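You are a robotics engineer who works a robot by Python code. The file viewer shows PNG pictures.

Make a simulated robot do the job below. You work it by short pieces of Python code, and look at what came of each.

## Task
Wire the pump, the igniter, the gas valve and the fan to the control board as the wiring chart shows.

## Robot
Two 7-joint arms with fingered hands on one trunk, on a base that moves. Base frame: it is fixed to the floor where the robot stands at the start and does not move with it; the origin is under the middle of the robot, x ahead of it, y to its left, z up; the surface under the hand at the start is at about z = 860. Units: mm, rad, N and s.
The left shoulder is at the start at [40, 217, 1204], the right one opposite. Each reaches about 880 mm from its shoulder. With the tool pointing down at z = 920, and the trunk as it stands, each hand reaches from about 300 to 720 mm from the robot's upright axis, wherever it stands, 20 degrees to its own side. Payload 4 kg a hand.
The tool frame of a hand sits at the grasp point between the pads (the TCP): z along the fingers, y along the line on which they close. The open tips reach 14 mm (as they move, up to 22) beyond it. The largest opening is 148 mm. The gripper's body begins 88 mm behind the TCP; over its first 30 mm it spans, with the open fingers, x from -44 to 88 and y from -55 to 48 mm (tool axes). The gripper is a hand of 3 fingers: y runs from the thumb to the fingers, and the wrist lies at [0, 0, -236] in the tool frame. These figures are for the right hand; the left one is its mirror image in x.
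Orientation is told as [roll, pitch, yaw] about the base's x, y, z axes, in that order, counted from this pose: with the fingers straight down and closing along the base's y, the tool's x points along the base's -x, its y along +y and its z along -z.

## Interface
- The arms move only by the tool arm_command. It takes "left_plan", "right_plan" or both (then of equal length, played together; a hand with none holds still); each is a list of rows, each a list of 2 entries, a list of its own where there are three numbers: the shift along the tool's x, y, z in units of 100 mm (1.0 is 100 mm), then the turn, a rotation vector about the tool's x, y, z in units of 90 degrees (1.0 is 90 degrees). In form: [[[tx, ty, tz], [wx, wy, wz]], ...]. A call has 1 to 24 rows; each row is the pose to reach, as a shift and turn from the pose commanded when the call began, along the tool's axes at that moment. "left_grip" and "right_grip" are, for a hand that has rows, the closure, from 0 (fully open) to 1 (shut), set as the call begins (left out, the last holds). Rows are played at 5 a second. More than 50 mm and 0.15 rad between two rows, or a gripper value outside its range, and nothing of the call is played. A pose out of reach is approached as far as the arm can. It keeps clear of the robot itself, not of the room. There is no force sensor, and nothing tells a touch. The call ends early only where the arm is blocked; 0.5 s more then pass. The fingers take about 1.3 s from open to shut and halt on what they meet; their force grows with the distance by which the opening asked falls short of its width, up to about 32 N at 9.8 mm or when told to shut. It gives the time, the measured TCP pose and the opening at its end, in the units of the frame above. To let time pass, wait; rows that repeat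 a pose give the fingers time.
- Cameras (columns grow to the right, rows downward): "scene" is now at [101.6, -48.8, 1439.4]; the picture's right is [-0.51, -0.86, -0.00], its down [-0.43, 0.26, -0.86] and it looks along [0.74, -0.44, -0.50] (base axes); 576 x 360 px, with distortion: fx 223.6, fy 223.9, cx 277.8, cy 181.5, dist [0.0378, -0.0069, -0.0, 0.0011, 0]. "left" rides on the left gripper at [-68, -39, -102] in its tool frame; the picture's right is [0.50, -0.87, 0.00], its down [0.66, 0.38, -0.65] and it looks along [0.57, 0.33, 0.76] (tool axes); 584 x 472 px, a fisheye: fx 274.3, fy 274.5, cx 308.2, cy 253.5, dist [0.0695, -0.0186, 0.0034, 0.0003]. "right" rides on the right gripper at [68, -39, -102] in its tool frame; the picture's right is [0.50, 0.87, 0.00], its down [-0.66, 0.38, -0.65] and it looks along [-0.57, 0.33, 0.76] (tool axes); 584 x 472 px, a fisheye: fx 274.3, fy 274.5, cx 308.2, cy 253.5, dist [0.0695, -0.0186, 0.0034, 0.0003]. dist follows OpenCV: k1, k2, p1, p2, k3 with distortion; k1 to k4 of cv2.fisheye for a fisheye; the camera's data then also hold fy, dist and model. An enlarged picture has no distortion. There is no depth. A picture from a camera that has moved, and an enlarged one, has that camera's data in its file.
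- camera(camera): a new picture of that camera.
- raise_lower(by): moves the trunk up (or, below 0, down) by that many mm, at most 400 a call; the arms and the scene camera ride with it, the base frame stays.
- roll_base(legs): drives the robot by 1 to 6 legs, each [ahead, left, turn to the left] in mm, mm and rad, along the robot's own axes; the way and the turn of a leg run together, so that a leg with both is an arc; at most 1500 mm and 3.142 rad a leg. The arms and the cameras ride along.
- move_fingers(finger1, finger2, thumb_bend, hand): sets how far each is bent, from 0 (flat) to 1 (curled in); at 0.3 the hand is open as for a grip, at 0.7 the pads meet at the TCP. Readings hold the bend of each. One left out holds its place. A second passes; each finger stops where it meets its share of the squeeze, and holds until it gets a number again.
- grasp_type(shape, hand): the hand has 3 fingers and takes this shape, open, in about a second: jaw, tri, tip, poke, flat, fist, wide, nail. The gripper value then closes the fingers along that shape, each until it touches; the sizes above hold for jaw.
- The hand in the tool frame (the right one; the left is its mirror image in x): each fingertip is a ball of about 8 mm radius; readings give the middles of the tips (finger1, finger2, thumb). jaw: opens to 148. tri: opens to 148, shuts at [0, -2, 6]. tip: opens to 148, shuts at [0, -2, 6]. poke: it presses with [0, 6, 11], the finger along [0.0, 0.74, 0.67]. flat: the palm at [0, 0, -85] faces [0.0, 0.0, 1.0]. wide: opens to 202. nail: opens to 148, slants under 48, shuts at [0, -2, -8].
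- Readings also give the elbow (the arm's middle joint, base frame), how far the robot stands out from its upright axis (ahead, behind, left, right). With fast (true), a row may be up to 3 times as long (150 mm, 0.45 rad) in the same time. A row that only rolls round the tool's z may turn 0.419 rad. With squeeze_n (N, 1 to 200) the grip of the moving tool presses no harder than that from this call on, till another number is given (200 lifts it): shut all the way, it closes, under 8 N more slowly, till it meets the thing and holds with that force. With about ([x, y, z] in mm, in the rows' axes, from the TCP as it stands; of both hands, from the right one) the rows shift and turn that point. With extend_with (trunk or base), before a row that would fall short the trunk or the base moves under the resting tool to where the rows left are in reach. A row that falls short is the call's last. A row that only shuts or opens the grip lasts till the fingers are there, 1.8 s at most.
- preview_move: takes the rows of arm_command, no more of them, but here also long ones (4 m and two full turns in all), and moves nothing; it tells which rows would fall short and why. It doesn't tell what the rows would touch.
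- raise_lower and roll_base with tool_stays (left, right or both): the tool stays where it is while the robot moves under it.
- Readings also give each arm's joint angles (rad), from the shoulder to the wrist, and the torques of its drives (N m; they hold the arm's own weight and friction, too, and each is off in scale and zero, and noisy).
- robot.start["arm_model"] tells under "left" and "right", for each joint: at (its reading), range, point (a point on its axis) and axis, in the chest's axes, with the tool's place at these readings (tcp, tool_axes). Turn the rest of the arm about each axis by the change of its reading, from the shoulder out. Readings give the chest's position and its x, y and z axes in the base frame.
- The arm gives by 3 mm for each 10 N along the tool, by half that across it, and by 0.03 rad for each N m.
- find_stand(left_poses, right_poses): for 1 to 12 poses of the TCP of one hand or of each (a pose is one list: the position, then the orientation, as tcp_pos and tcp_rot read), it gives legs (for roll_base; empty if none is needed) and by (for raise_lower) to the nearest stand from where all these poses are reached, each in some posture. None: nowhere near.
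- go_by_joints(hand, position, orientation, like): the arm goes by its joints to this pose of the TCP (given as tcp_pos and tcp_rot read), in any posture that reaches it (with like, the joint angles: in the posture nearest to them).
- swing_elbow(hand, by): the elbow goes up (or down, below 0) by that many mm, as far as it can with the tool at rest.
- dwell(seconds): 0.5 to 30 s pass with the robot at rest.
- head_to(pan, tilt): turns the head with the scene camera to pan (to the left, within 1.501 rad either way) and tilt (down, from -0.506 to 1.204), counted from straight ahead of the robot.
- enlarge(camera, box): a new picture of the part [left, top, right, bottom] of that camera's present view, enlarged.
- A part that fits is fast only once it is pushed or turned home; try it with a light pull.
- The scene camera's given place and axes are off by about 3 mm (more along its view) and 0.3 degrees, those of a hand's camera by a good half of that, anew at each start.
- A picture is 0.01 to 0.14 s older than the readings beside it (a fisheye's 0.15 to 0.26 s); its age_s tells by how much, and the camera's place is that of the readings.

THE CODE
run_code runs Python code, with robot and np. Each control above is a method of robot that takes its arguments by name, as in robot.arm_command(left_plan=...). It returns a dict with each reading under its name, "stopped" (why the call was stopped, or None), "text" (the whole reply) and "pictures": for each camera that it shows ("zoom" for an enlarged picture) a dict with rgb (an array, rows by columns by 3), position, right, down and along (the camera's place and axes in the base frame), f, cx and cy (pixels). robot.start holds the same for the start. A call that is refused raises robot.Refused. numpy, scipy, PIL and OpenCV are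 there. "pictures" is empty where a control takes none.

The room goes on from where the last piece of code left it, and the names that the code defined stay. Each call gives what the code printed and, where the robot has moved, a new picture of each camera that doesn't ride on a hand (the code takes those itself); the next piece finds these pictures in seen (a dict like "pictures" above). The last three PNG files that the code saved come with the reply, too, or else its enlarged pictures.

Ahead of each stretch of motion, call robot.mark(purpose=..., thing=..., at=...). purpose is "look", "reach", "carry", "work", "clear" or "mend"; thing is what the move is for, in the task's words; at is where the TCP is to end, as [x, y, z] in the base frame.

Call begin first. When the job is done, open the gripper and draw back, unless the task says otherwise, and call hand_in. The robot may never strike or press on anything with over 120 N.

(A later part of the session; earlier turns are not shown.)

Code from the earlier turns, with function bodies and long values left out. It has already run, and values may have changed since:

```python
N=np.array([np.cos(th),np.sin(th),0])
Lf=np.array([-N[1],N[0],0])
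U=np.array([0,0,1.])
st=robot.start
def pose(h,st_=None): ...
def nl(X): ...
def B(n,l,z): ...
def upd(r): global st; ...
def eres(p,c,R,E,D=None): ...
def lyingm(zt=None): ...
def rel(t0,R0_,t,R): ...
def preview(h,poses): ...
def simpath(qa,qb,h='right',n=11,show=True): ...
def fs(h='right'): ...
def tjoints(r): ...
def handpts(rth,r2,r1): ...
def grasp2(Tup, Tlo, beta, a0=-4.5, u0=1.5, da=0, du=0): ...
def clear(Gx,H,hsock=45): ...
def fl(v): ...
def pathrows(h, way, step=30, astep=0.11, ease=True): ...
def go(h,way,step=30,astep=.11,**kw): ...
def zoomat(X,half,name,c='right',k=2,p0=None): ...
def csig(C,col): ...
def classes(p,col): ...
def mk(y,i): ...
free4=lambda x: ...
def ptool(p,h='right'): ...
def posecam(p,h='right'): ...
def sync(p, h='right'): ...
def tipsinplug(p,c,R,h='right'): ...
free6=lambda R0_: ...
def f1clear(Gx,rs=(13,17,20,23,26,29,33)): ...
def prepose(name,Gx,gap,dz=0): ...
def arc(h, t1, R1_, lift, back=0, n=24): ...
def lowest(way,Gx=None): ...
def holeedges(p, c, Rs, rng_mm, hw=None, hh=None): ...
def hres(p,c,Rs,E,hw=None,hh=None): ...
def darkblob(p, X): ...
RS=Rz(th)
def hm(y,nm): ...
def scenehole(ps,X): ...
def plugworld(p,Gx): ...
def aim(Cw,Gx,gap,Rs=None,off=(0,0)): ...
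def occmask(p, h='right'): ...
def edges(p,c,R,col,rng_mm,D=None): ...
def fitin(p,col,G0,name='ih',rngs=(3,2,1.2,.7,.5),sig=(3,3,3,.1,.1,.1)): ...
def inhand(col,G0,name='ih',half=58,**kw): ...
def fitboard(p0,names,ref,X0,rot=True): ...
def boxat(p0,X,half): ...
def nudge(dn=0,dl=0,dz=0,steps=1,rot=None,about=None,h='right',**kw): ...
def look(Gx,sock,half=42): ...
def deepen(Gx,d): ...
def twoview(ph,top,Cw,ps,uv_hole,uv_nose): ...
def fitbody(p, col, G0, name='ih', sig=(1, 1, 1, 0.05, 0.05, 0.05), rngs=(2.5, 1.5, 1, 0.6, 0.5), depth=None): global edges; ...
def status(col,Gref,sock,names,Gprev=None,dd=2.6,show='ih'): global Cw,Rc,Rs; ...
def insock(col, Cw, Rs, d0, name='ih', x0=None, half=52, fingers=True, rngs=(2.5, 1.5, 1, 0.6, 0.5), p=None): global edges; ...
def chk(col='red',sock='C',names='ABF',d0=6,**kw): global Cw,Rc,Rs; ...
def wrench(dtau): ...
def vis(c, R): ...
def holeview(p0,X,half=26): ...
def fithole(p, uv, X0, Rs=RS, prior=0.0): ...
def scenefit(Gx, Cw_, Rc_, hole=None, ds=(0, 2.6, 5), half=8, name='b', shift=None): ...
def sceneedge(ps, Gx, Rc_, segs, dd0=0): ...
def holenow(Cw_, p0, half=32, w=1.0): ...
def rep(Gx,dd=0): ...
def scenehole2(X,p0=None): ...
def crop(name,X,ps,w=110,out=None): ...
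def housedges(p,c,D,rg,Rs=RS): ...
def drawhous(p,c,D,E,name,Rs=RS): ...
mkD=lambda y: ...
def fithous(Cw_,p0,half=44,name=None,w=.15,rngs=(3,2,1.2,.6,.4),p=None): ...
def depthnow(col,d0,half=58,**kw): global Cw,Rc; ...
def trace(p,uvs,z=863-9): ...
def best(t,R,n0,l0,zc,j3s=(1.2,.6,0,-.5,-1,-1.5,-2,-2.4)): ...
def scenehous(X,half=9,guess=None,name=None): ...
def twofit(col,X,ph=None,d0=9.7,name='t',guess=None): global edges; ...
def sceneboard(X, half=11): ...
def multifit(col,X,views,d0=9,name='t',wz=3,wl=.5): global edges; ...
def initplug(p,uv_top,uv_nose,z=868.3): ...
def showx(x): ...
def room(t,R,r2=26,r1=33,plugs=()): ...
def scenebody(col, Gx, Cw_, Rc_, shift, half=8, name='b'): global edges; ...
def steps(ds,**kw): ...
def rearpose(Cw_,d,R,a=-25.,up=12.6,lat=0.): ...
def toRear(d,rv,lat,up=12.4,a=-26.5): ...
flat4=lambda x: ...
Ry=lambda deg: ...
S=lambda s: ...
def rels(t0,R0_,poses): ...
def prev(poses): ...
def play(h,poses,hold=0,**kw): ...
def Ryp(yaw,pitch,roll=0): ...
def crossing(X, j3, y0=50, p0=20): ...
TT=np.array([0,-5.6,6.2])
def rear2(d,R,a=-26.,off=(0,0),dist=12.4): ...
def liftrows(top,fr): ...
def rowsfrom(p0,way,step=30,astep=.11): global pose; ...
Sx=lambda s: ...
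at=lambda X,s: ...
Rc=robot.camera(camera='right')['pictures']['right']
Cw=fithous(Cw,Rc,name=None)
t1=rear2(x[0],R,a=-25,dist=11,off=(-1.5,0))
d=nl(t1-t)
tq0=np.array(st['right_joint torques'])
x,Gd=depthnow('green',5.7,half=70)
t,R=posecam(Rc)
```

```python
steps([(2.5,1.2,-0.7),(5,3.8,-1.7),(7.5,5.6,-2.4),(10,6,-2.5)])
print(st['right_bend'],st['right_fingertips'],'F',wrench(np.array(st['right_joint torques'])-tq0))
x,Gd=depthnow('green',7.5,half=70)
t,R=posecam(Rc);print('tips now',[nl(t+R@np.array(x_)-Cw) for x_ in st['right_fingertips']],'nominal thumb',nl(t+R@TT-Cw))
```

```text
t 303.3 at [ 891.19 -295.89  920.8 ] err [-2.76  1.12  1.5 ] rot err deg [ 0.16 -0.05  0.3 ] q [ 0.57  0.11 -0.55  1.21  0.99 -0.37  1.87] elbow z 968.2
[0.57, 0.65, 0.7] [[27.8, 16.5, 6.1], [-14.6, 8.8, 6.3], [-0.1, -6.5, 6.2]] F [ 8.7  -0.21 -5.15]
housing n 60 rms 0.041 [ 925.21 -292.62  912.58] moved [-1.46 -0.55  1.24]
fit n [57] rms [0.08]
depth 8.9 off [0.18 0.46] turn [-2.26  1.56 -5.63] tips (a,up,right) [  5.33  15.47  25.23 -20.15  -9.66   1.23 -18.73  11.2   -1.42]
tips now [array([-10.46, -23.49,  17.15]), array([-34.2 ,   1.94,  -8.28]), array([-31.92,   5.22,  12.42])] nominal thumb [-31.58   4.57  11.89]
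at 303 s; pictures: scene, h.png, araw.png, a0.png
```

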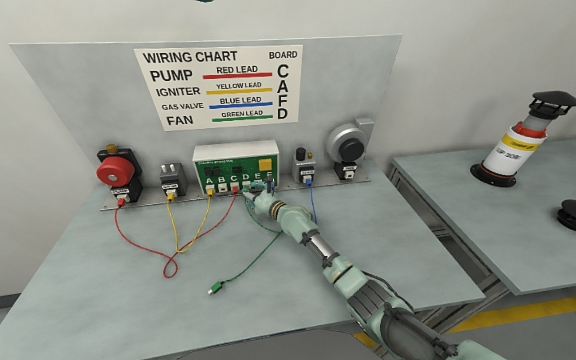

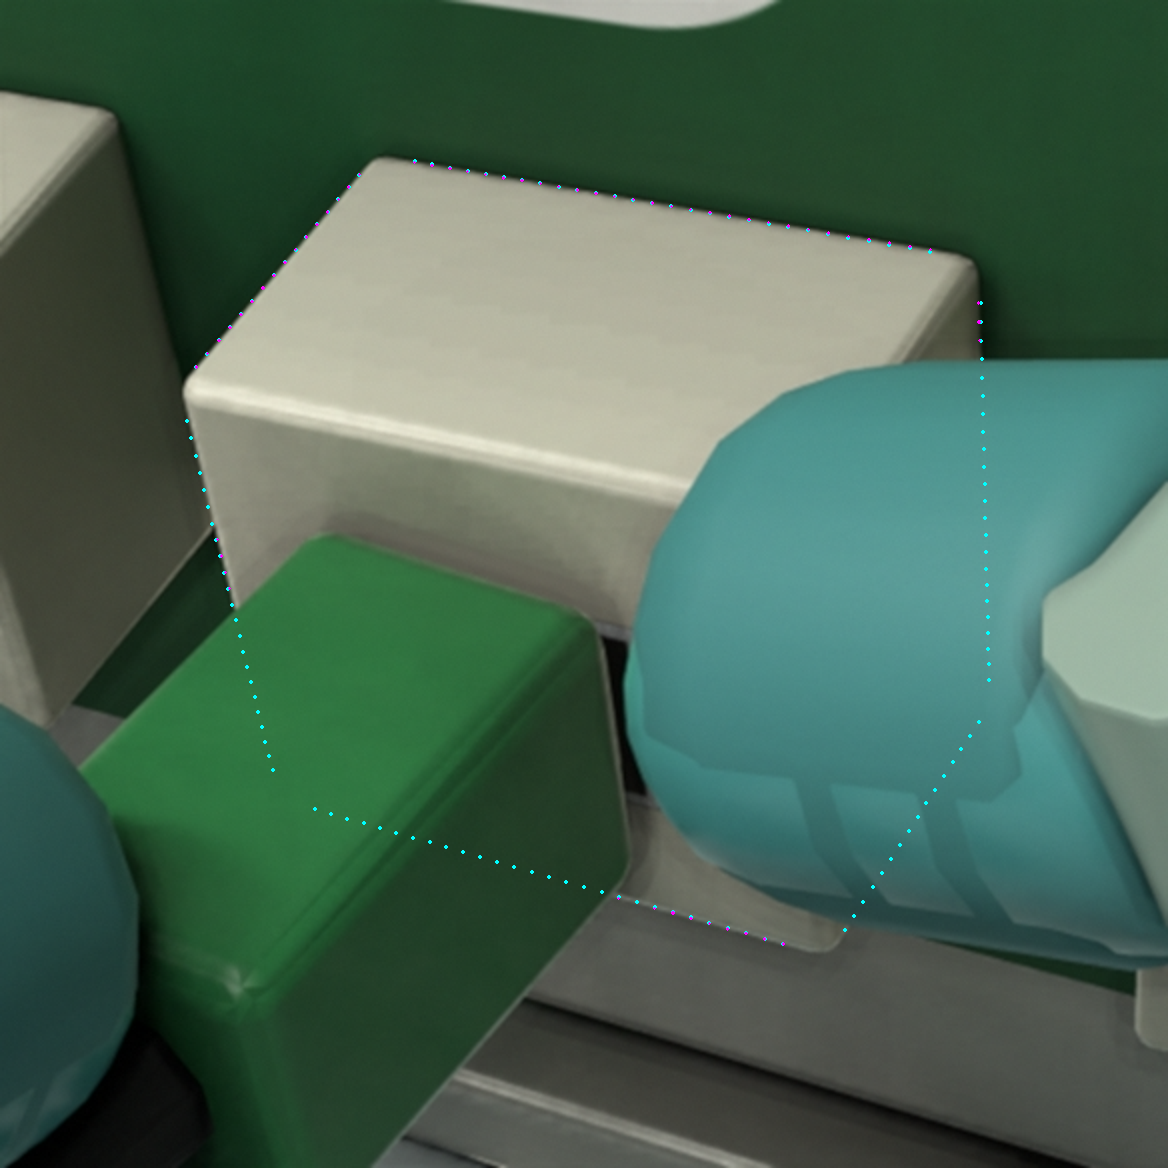

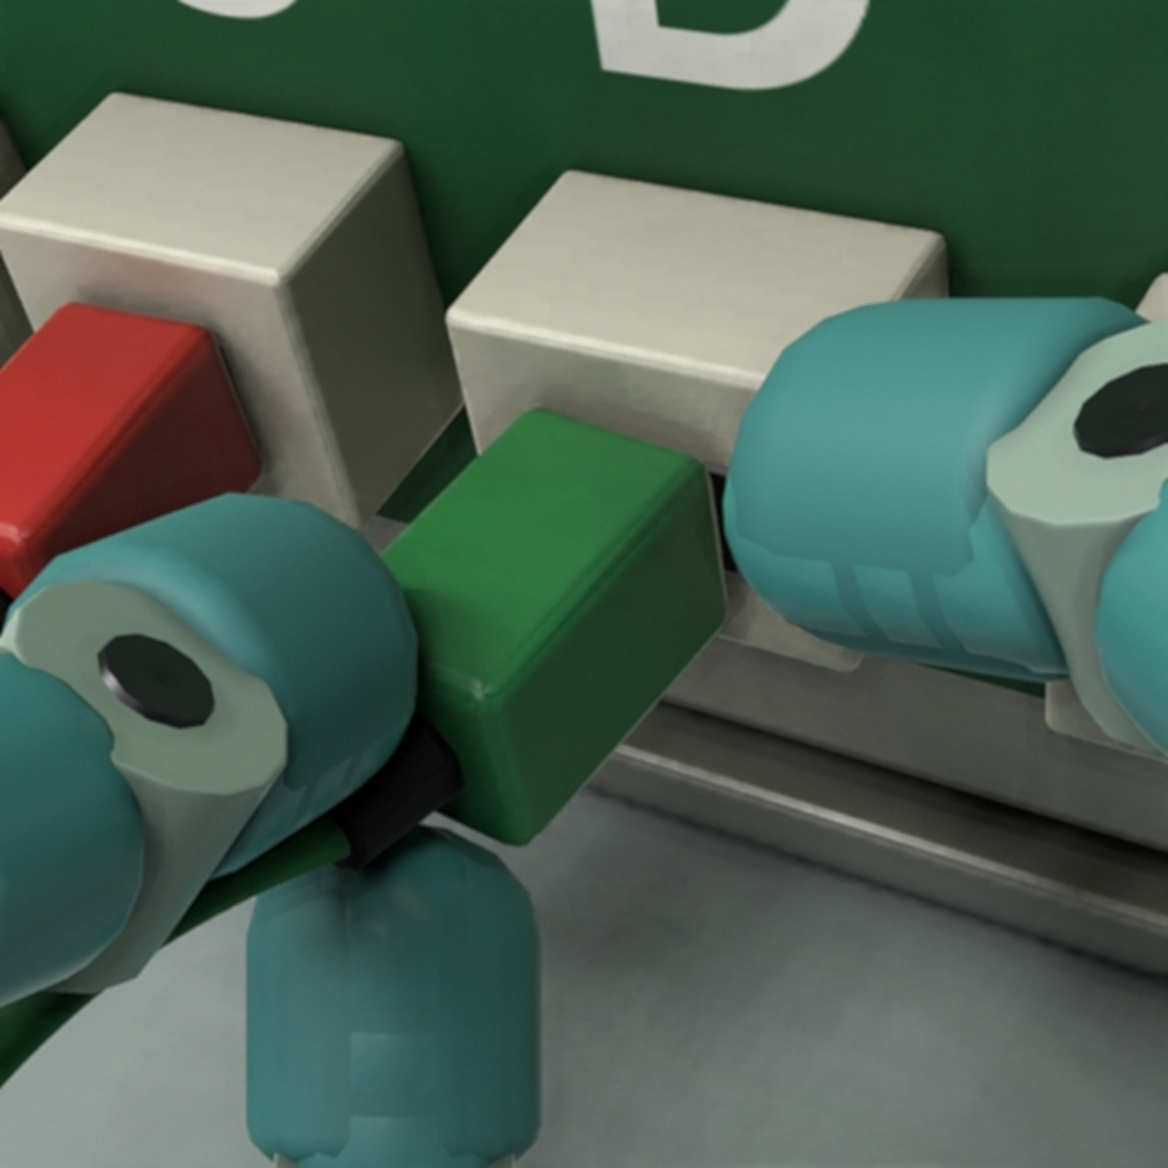

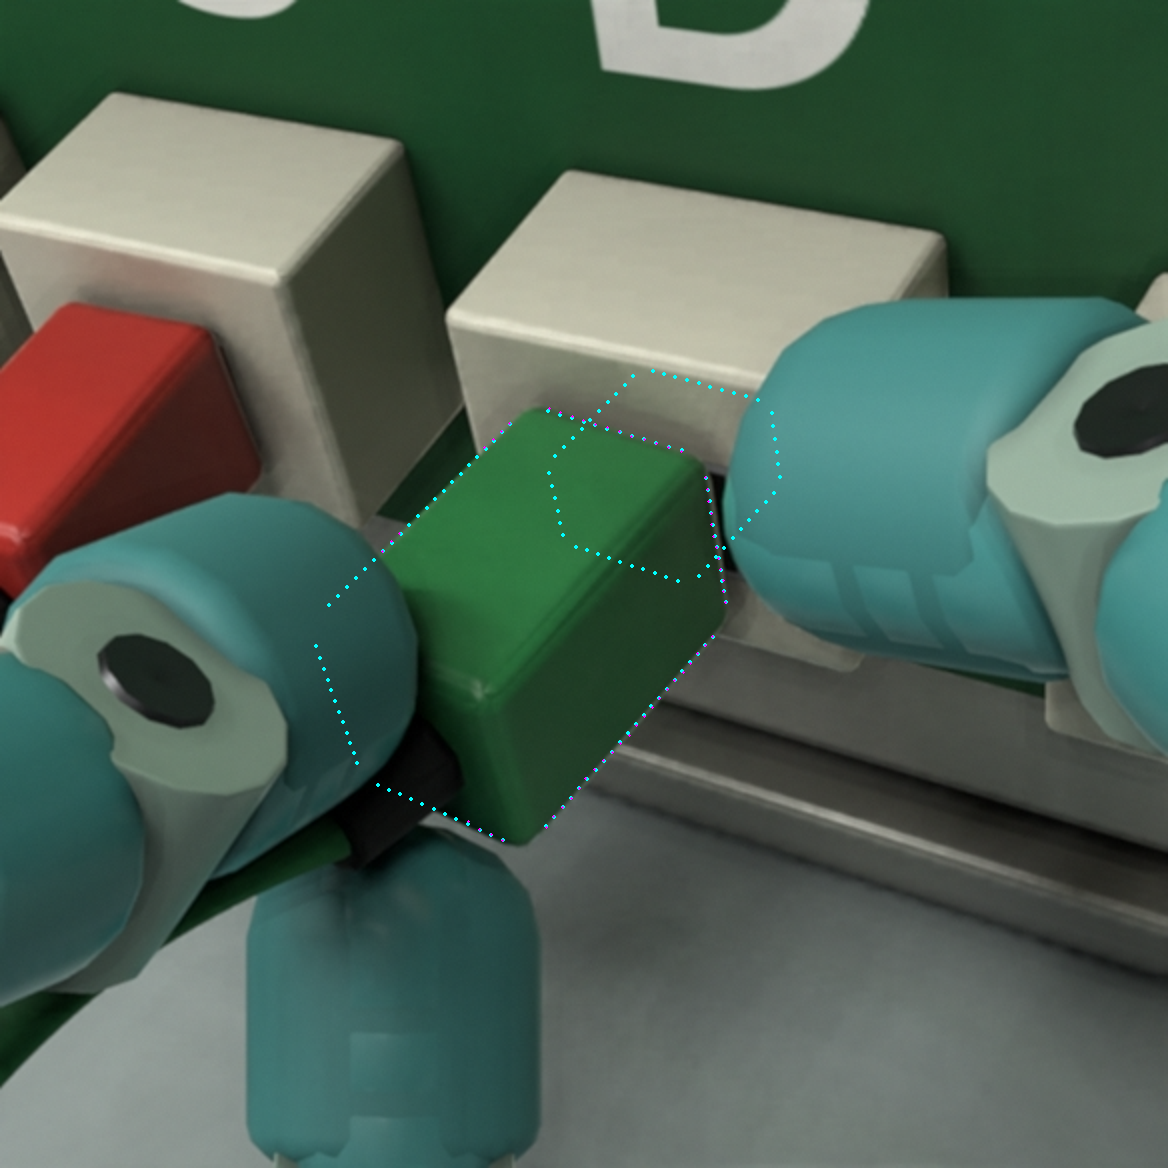

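```python
steps([(1.2,-2.2,-0.3),(3,-3.2,-0.5),(5,-3.2,-0.5)])
print(st['right_bend'],st['right_fingertips'],'F',wrench(np.array(st['right_joint torques'])-tq0))
x,Gd=depthnow('green',9.3,half=70)
t,R=posecam(Rc);print('tips now',[nl(t+R@np.array(x_)-Cw) for x_ in st['right_fingertips']],'nominal thumb',nl(t+R@TT-Cw))
```

```text
t 304.6 at [ 892.49 -298.08  920.5 ] err [-3.69  1.01  0.2 ] rot err deg [ 0.02 -0.04  0.44] q [ 0.59  0.13 -0.58  1.19  1.04 -0.35  1.84] elbow z 970.6
[0.57, 0.65, 0.7] [[27.8, 16.5, 6.1], [-14.6, 8.8, 6.3], [-0.1, -6.5, 6.2]] F [20.32 -1.22 -7.75]
housing n 63 rms 0.050 [ 926.95 -291.98  912.17] moved [ 1.74  0.65 -0.41]
fit n [58] rms [0.09]
depth 10.1 off [-0.26  0.21] turn [-1.88  0.1   0.58] tips (a,up,right) [  2.5   15.94  27.37 -20.99  -8.75   1.   -18.8   12.06  -1.58]
tips now [array([ -9.73, -27.2 ,  17.06]), array([-33.54,  -1.89,  -8.43]), array([-31.34,   1.4 ,  12.27])] nominal thumb [-30.99   0.75  11.74]
at 305 s; pictures: scene, h.png, araw.png, a0.png
```

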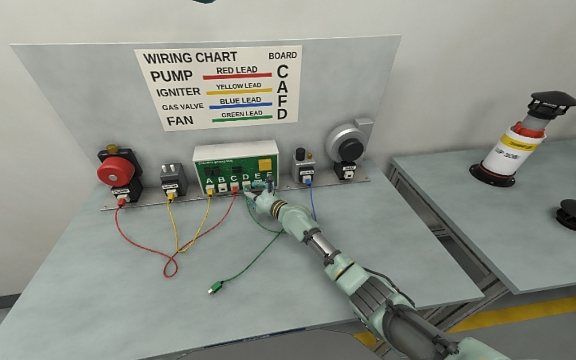

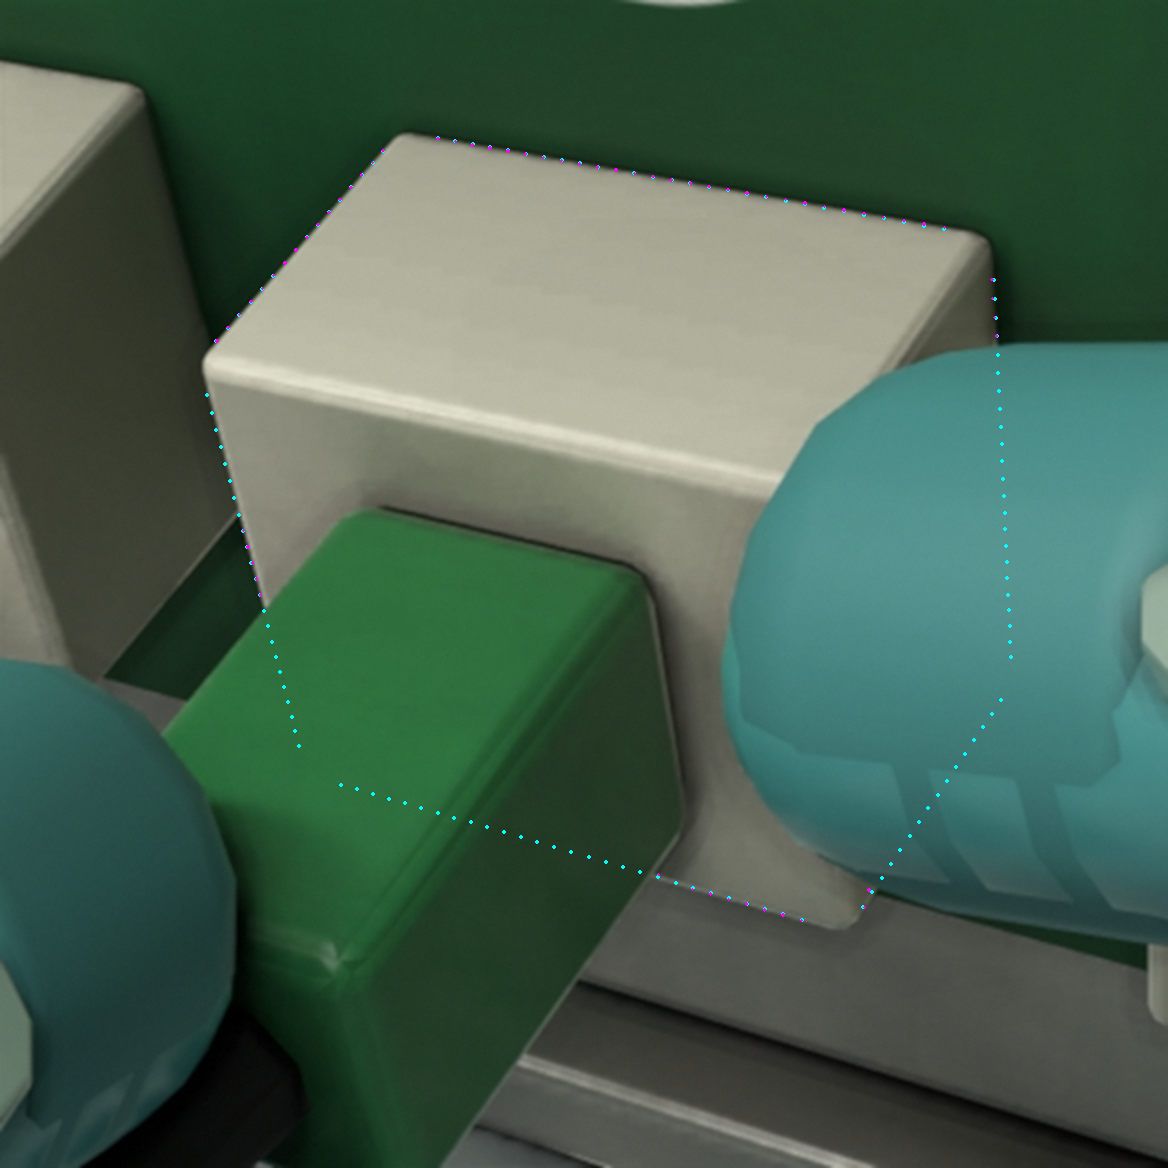

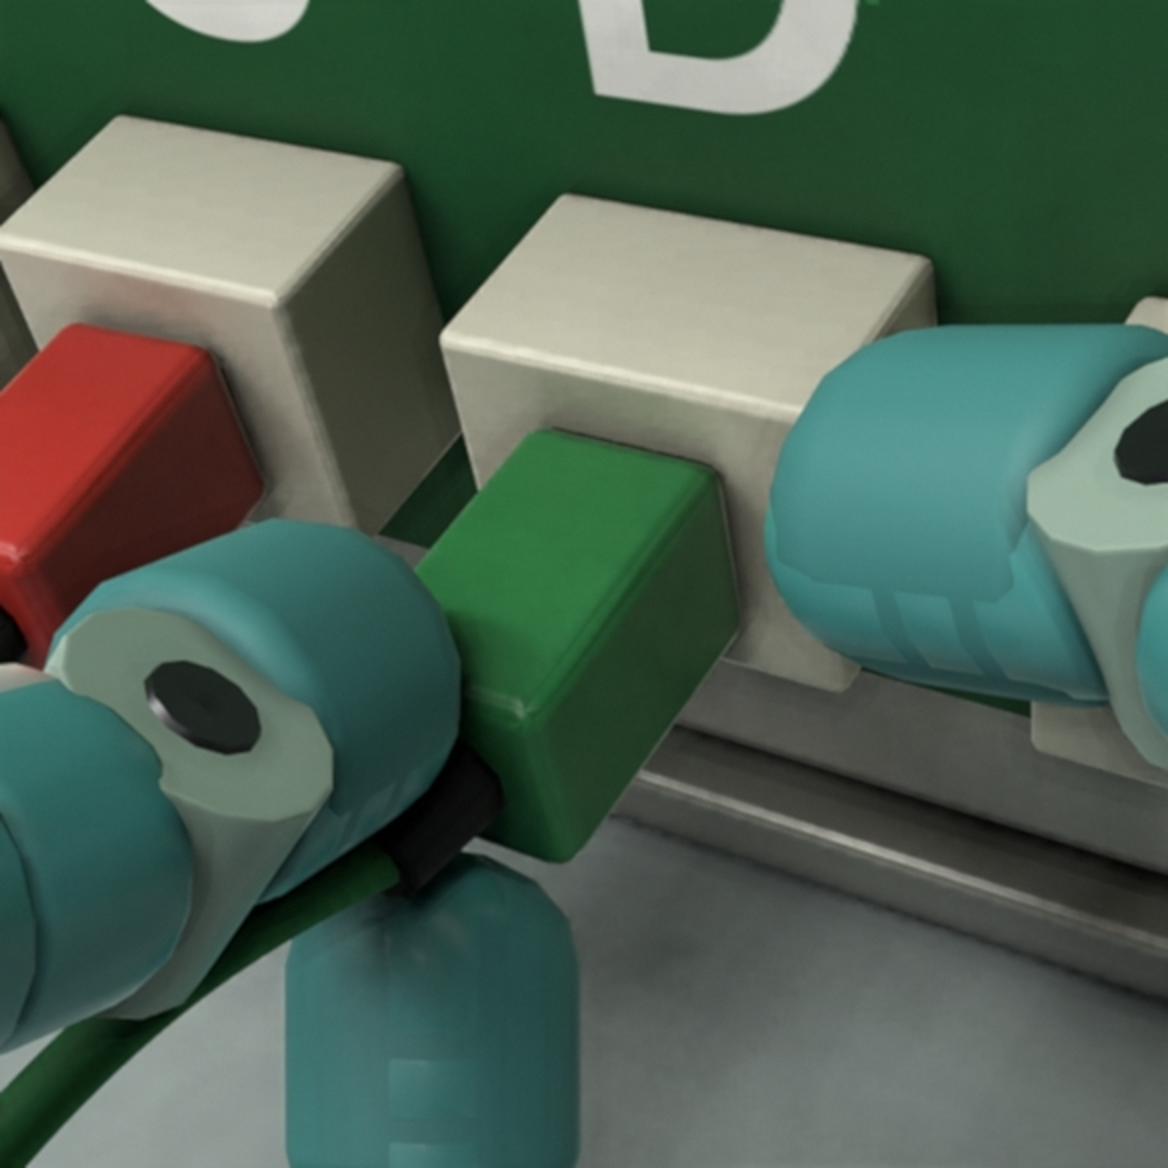

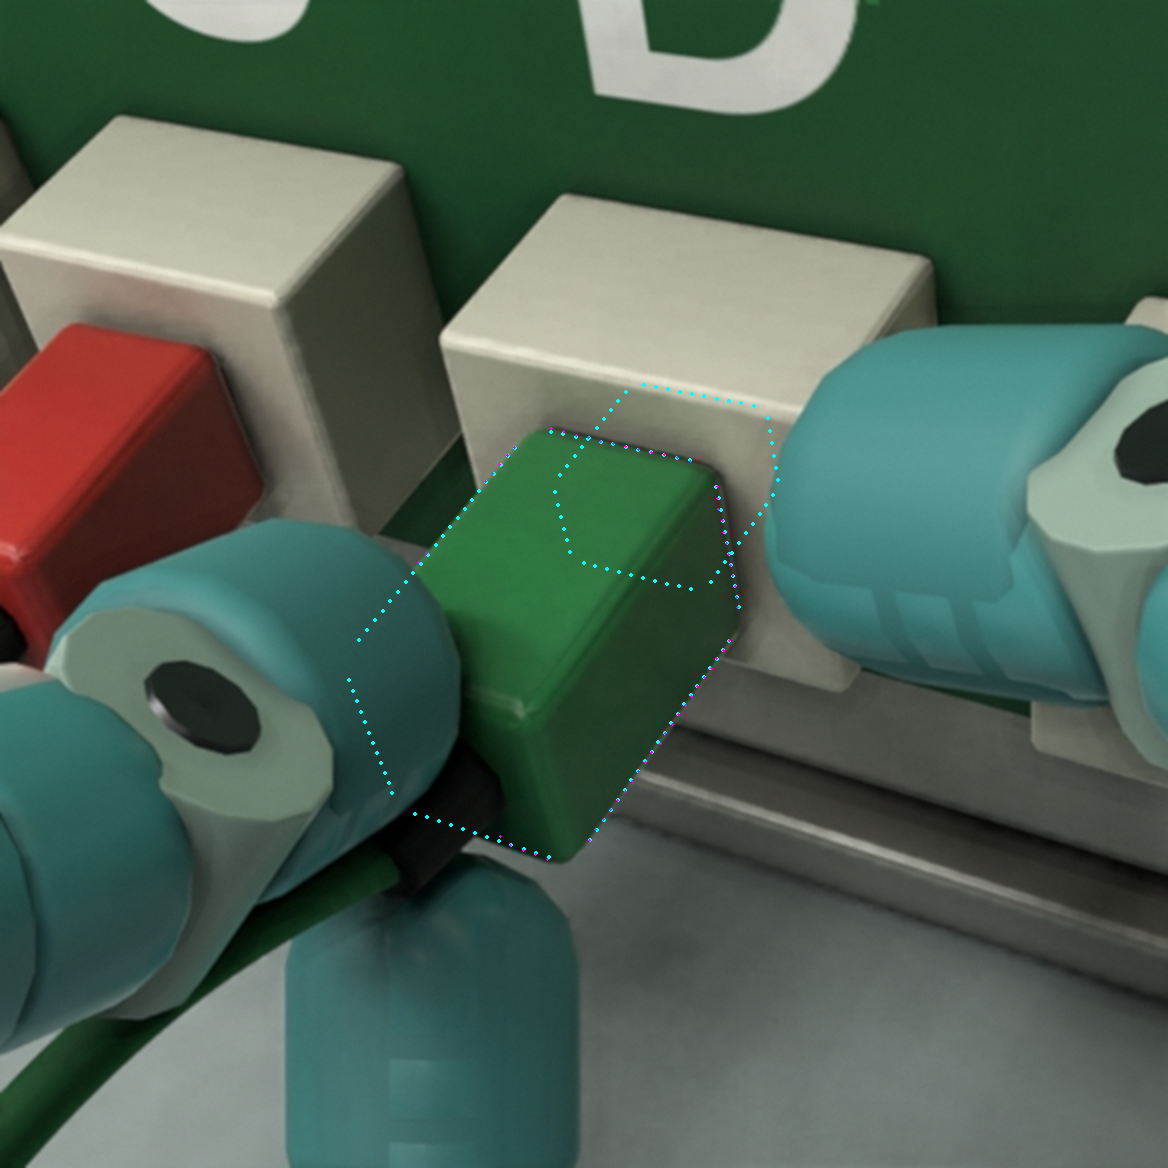

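```python
t,R=pose('right')
robot.mark(purpose='clear',thing='green lead in socket D',at=fl(t+B(-45,-42,42)))
steps([(-4,0,0),(-8,0,0),(-11.5,0,0)])
print('F',wrench(np.array(st['right_joint torques'])-tq0))
upd(robot.move_fingers(hand='right',finger2=0.57,thumb_bend=0.70))
x,Gd=depthnow('green',10,half=70)
t,R=posecam(Rc);print('tips now',[nl(t+R@np.array(x_)-Cw) for x_ in st['right_fingertips']])
ps=zoomat(B(595,-195,860),22,'s','scene')
```

```text
t 305.9 at [ 891.27 -298.51  919.1 ] err [10.27 -0.43 -1.4 ] rot err deg [ 0.05  0.16 -0.81] q [ 0.56  0.11 -0.53  1.23  0.98 -0.38  1.88] elbow z 963.6
F [-5.47 -1.17 -3.57]
housing n 63 rms 0.042 [ 926.92 -292.26  912.29] moved [-0.02 -0.28  0.12]
fit n [60] rms [0.08]
depth 9.2 off [-0.52  0.29] turn [-2.4  -2.56  0.54] tips (a,up,right) [  1.29  15.    28.72 -28.94 -23.     0.02 -20.44  13.47  -1.96]
tips now [array([-12.62, -28.72,  15.92]), array([-41.35,  -1.93, -24.55]), array([-34.52,   1.64,  12.14])]
at 307 s; pictures: scene, araw.png, a0.png, s.png
```

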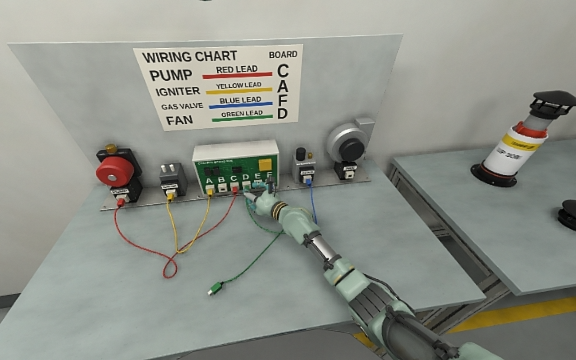

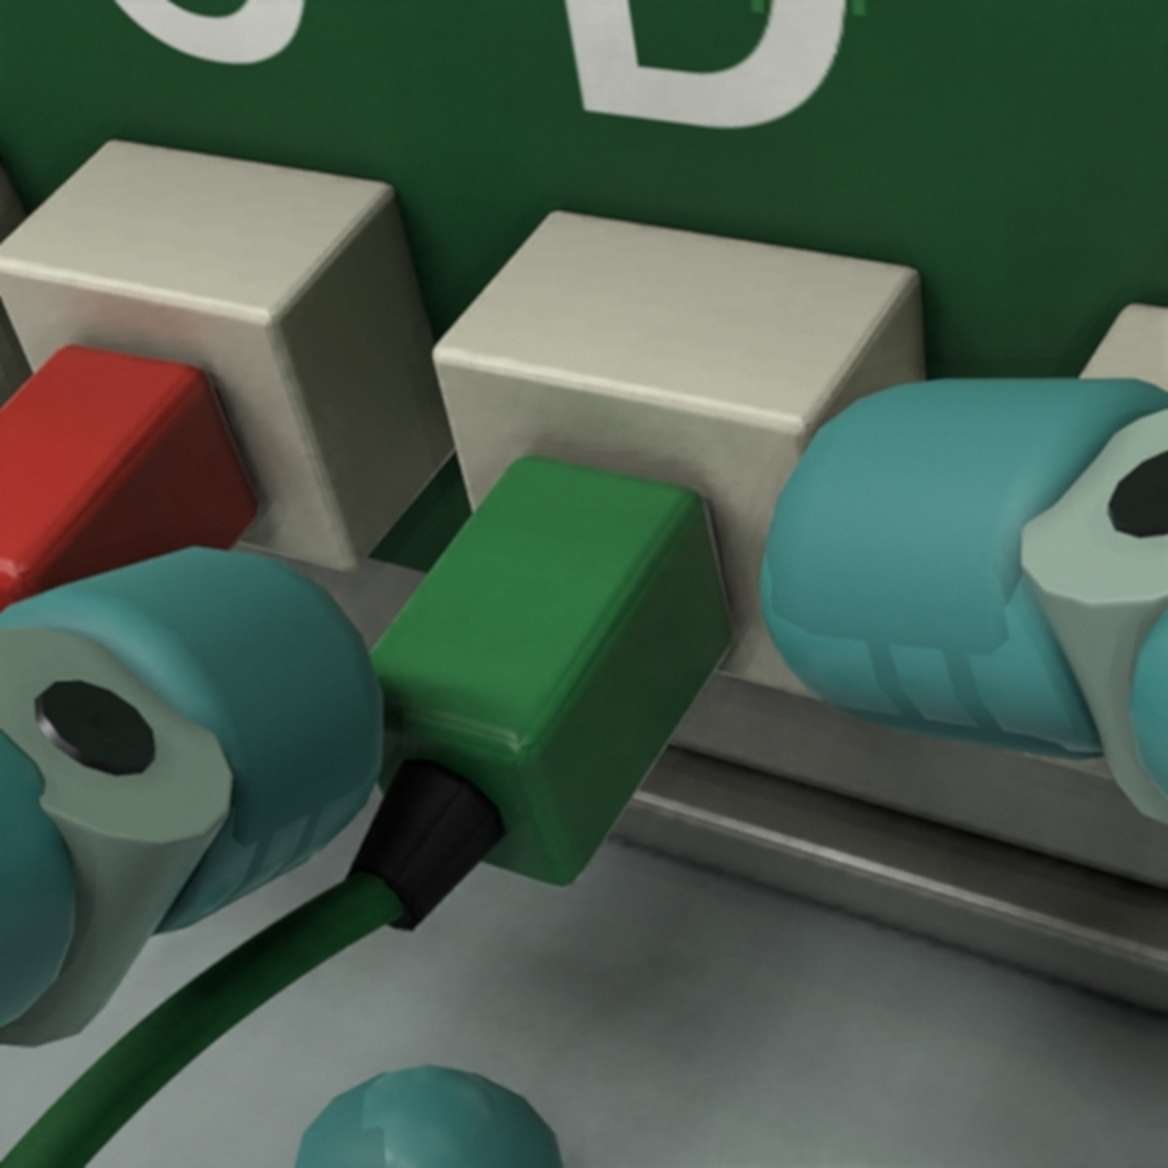

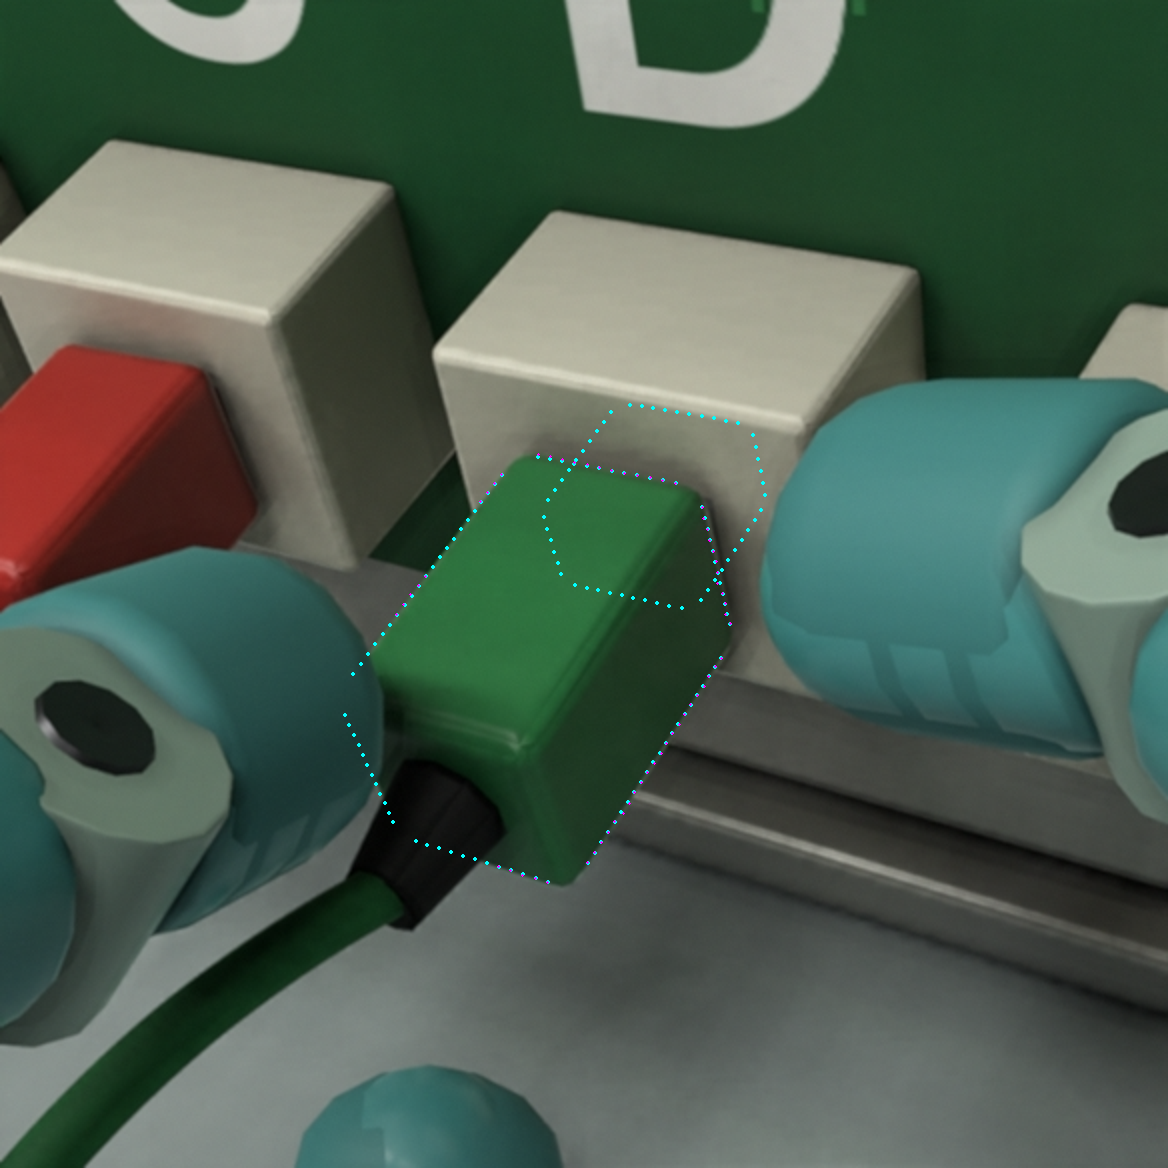

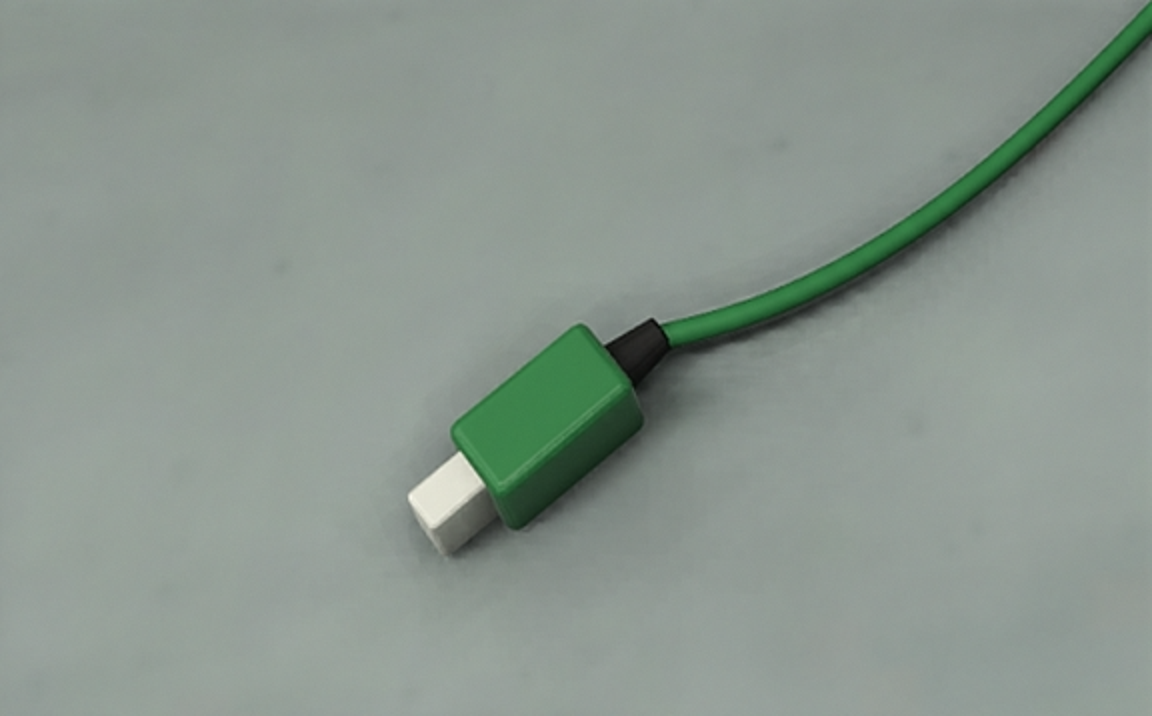

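```python
CwD=Cw.copy()
Cc=fithous(Cw+Lf*44,Rc,name=None)
xr,_=insock('red',Cc,RS,10,name='r',half=45,rngs=(3.5,2.5,1.5,1,.6,.5))
xg,_=insock('green',Cw,RS,9.5,name='g',half=40,rngs=(3.5,2.5,1.5,1,.6,.5))
ps=zoomat(Cw+Lf*22-U*9-N*8,11,'s','scene')
```

```text
housing n 66 rms 0.066 [ 926.35 -248.7   912.59] moved [-0.57 -0.43  0.31]
fit n [54] rms [0.1]
depth 10.0 off [-0.14  0.03] turn [-2.19 -0.9   0.72] tips (a,up,right) [ -0.07  13.02  72.53 -29.09 -25.94  43.86 -21.63  10.75  41.78]
fit n [60] rms [0.06]
depth 8.9 off [-0.84  0.58] turn [-2.17 -2.84  0.4 ] tips (a,up,right) [  1.73  14.89  28.37 -28.76 -23.07  -0.11 -20.09  13.35  -2.24]
at 307 s; pictures: graw.png, g0.png, s.png
```

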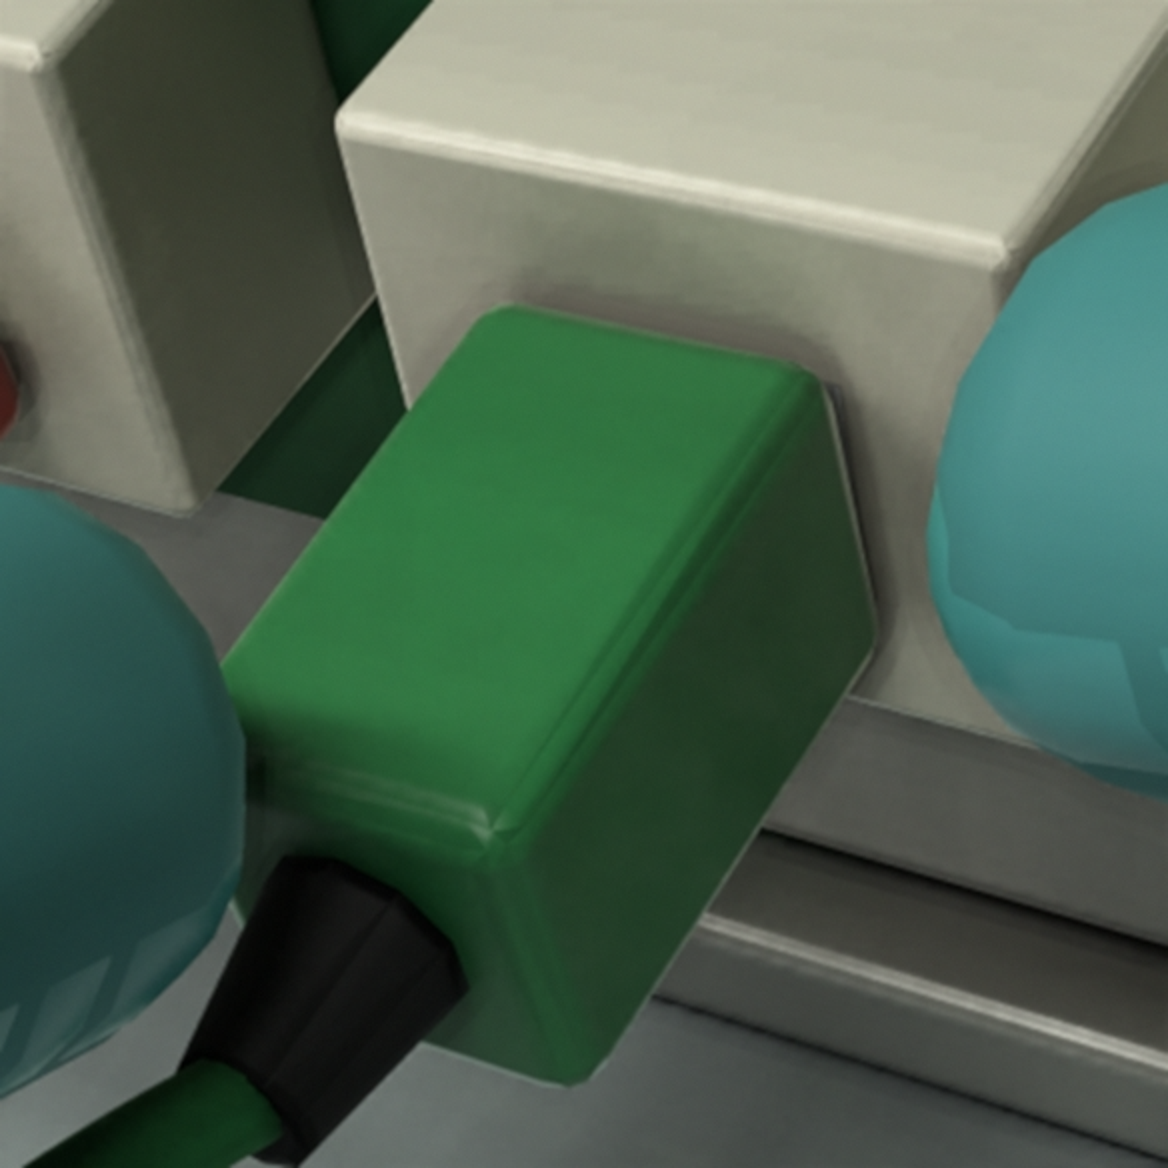

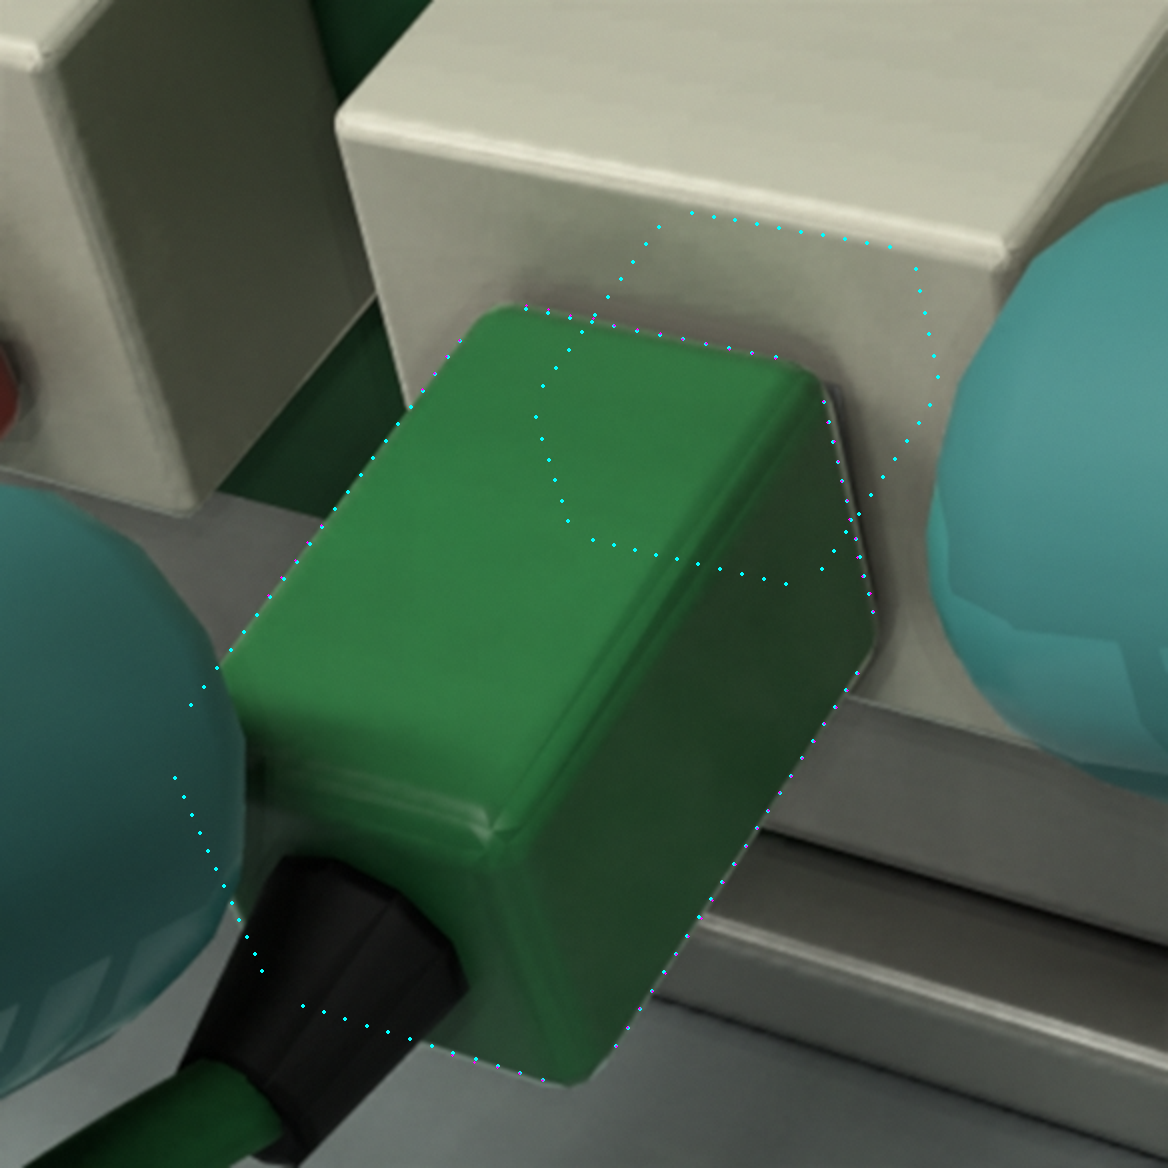

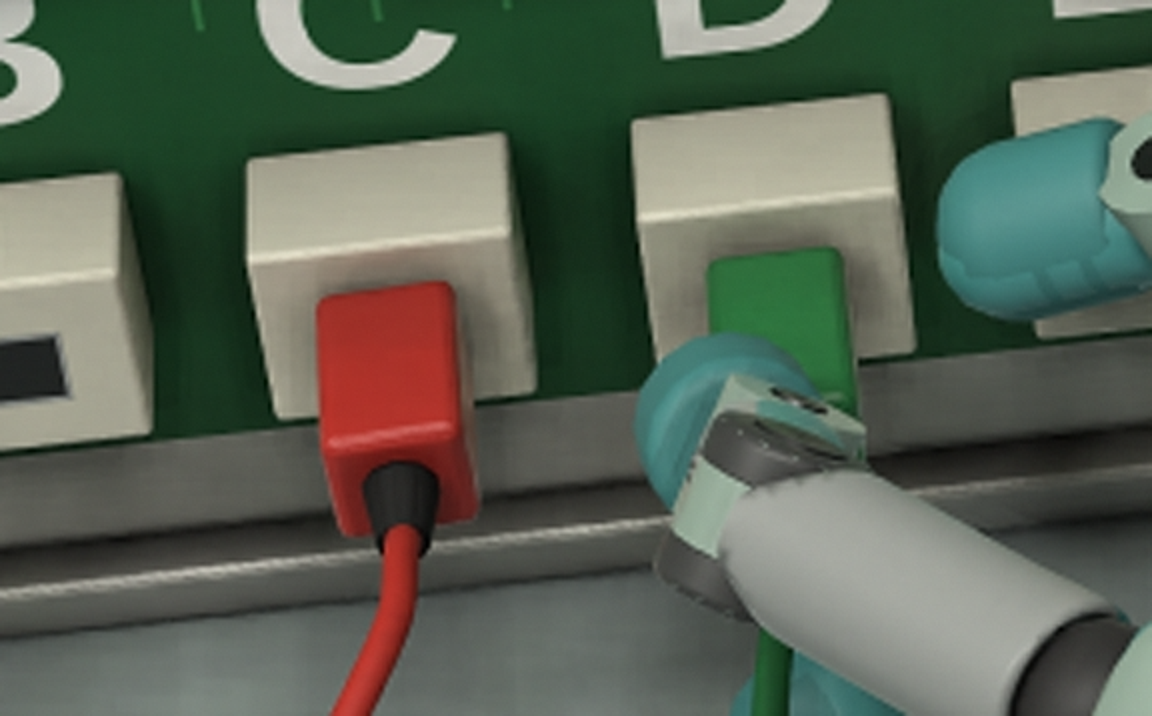

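```python
t,R=pose('right')
robot.mark(purpose='work',thing='green lead plug home in socket D',at=fl(t+B(2,0,1.4)))
steps([(0,0,1.4)])
upd(robot.move_fingers(hand='right',finger2=0.65,thumb_bend=0.712))
steps([(4,0,-0.3),(9.5,0,-0.8)])
print(st['right_bend'],st['right_fingertips'],'F',wrench(np.array(st['right_joint torques'])-tq0))
x,Gd=depthnow('green',9.8,half=50)
t,R=posecam(Rc);print('nominal thumb',nl(t+R@TT-Cw))
```

```text
t 308.0 at [ 889.48 -299.15  920.8 ] err [ 0.37  0.45 -0.2 ] rot err deg [ 0.02 -0.04  0.1 ] q [ 0.55  0.11 -0.52  1.24  0.97 -0.39  1.89] elbow z 964.1
t 309.8 at [ 890.51 -298.46  921.6 ] err [-8.31  0.53  1.9 ] rot err deg [-0.08 -0.09  0.27] q [ 0.58  0.12 -0.55  1.2   1.02 -0.36  1.86] elbow z 969.7
[0.57, 0.65, 0.7] [[27.8, 16.5, 6.1], [-15.6, 8.9, 7.3], [-0.5, -6.6, 6.3]] F [12.56  0.06 -6.62]
housing n 62 rms 0.042 [ 926.02 -292.4   913.1 ] moved [-0.9  -0.14  0.81]
fit n [56] rms [0.08]
depth 9.9 off [-0.09  0.12] turn [-2.16  0.3  -0.33] tips (a,up,right) [  3.22  16.71  27.83 -20.13  -8.86   0.55 -18.55  12.67  -1.23]
nominal thumb [-30.72   0.84  12.61]
at 310 s; pictures: scene, h.png, araw.png, a0.png
```

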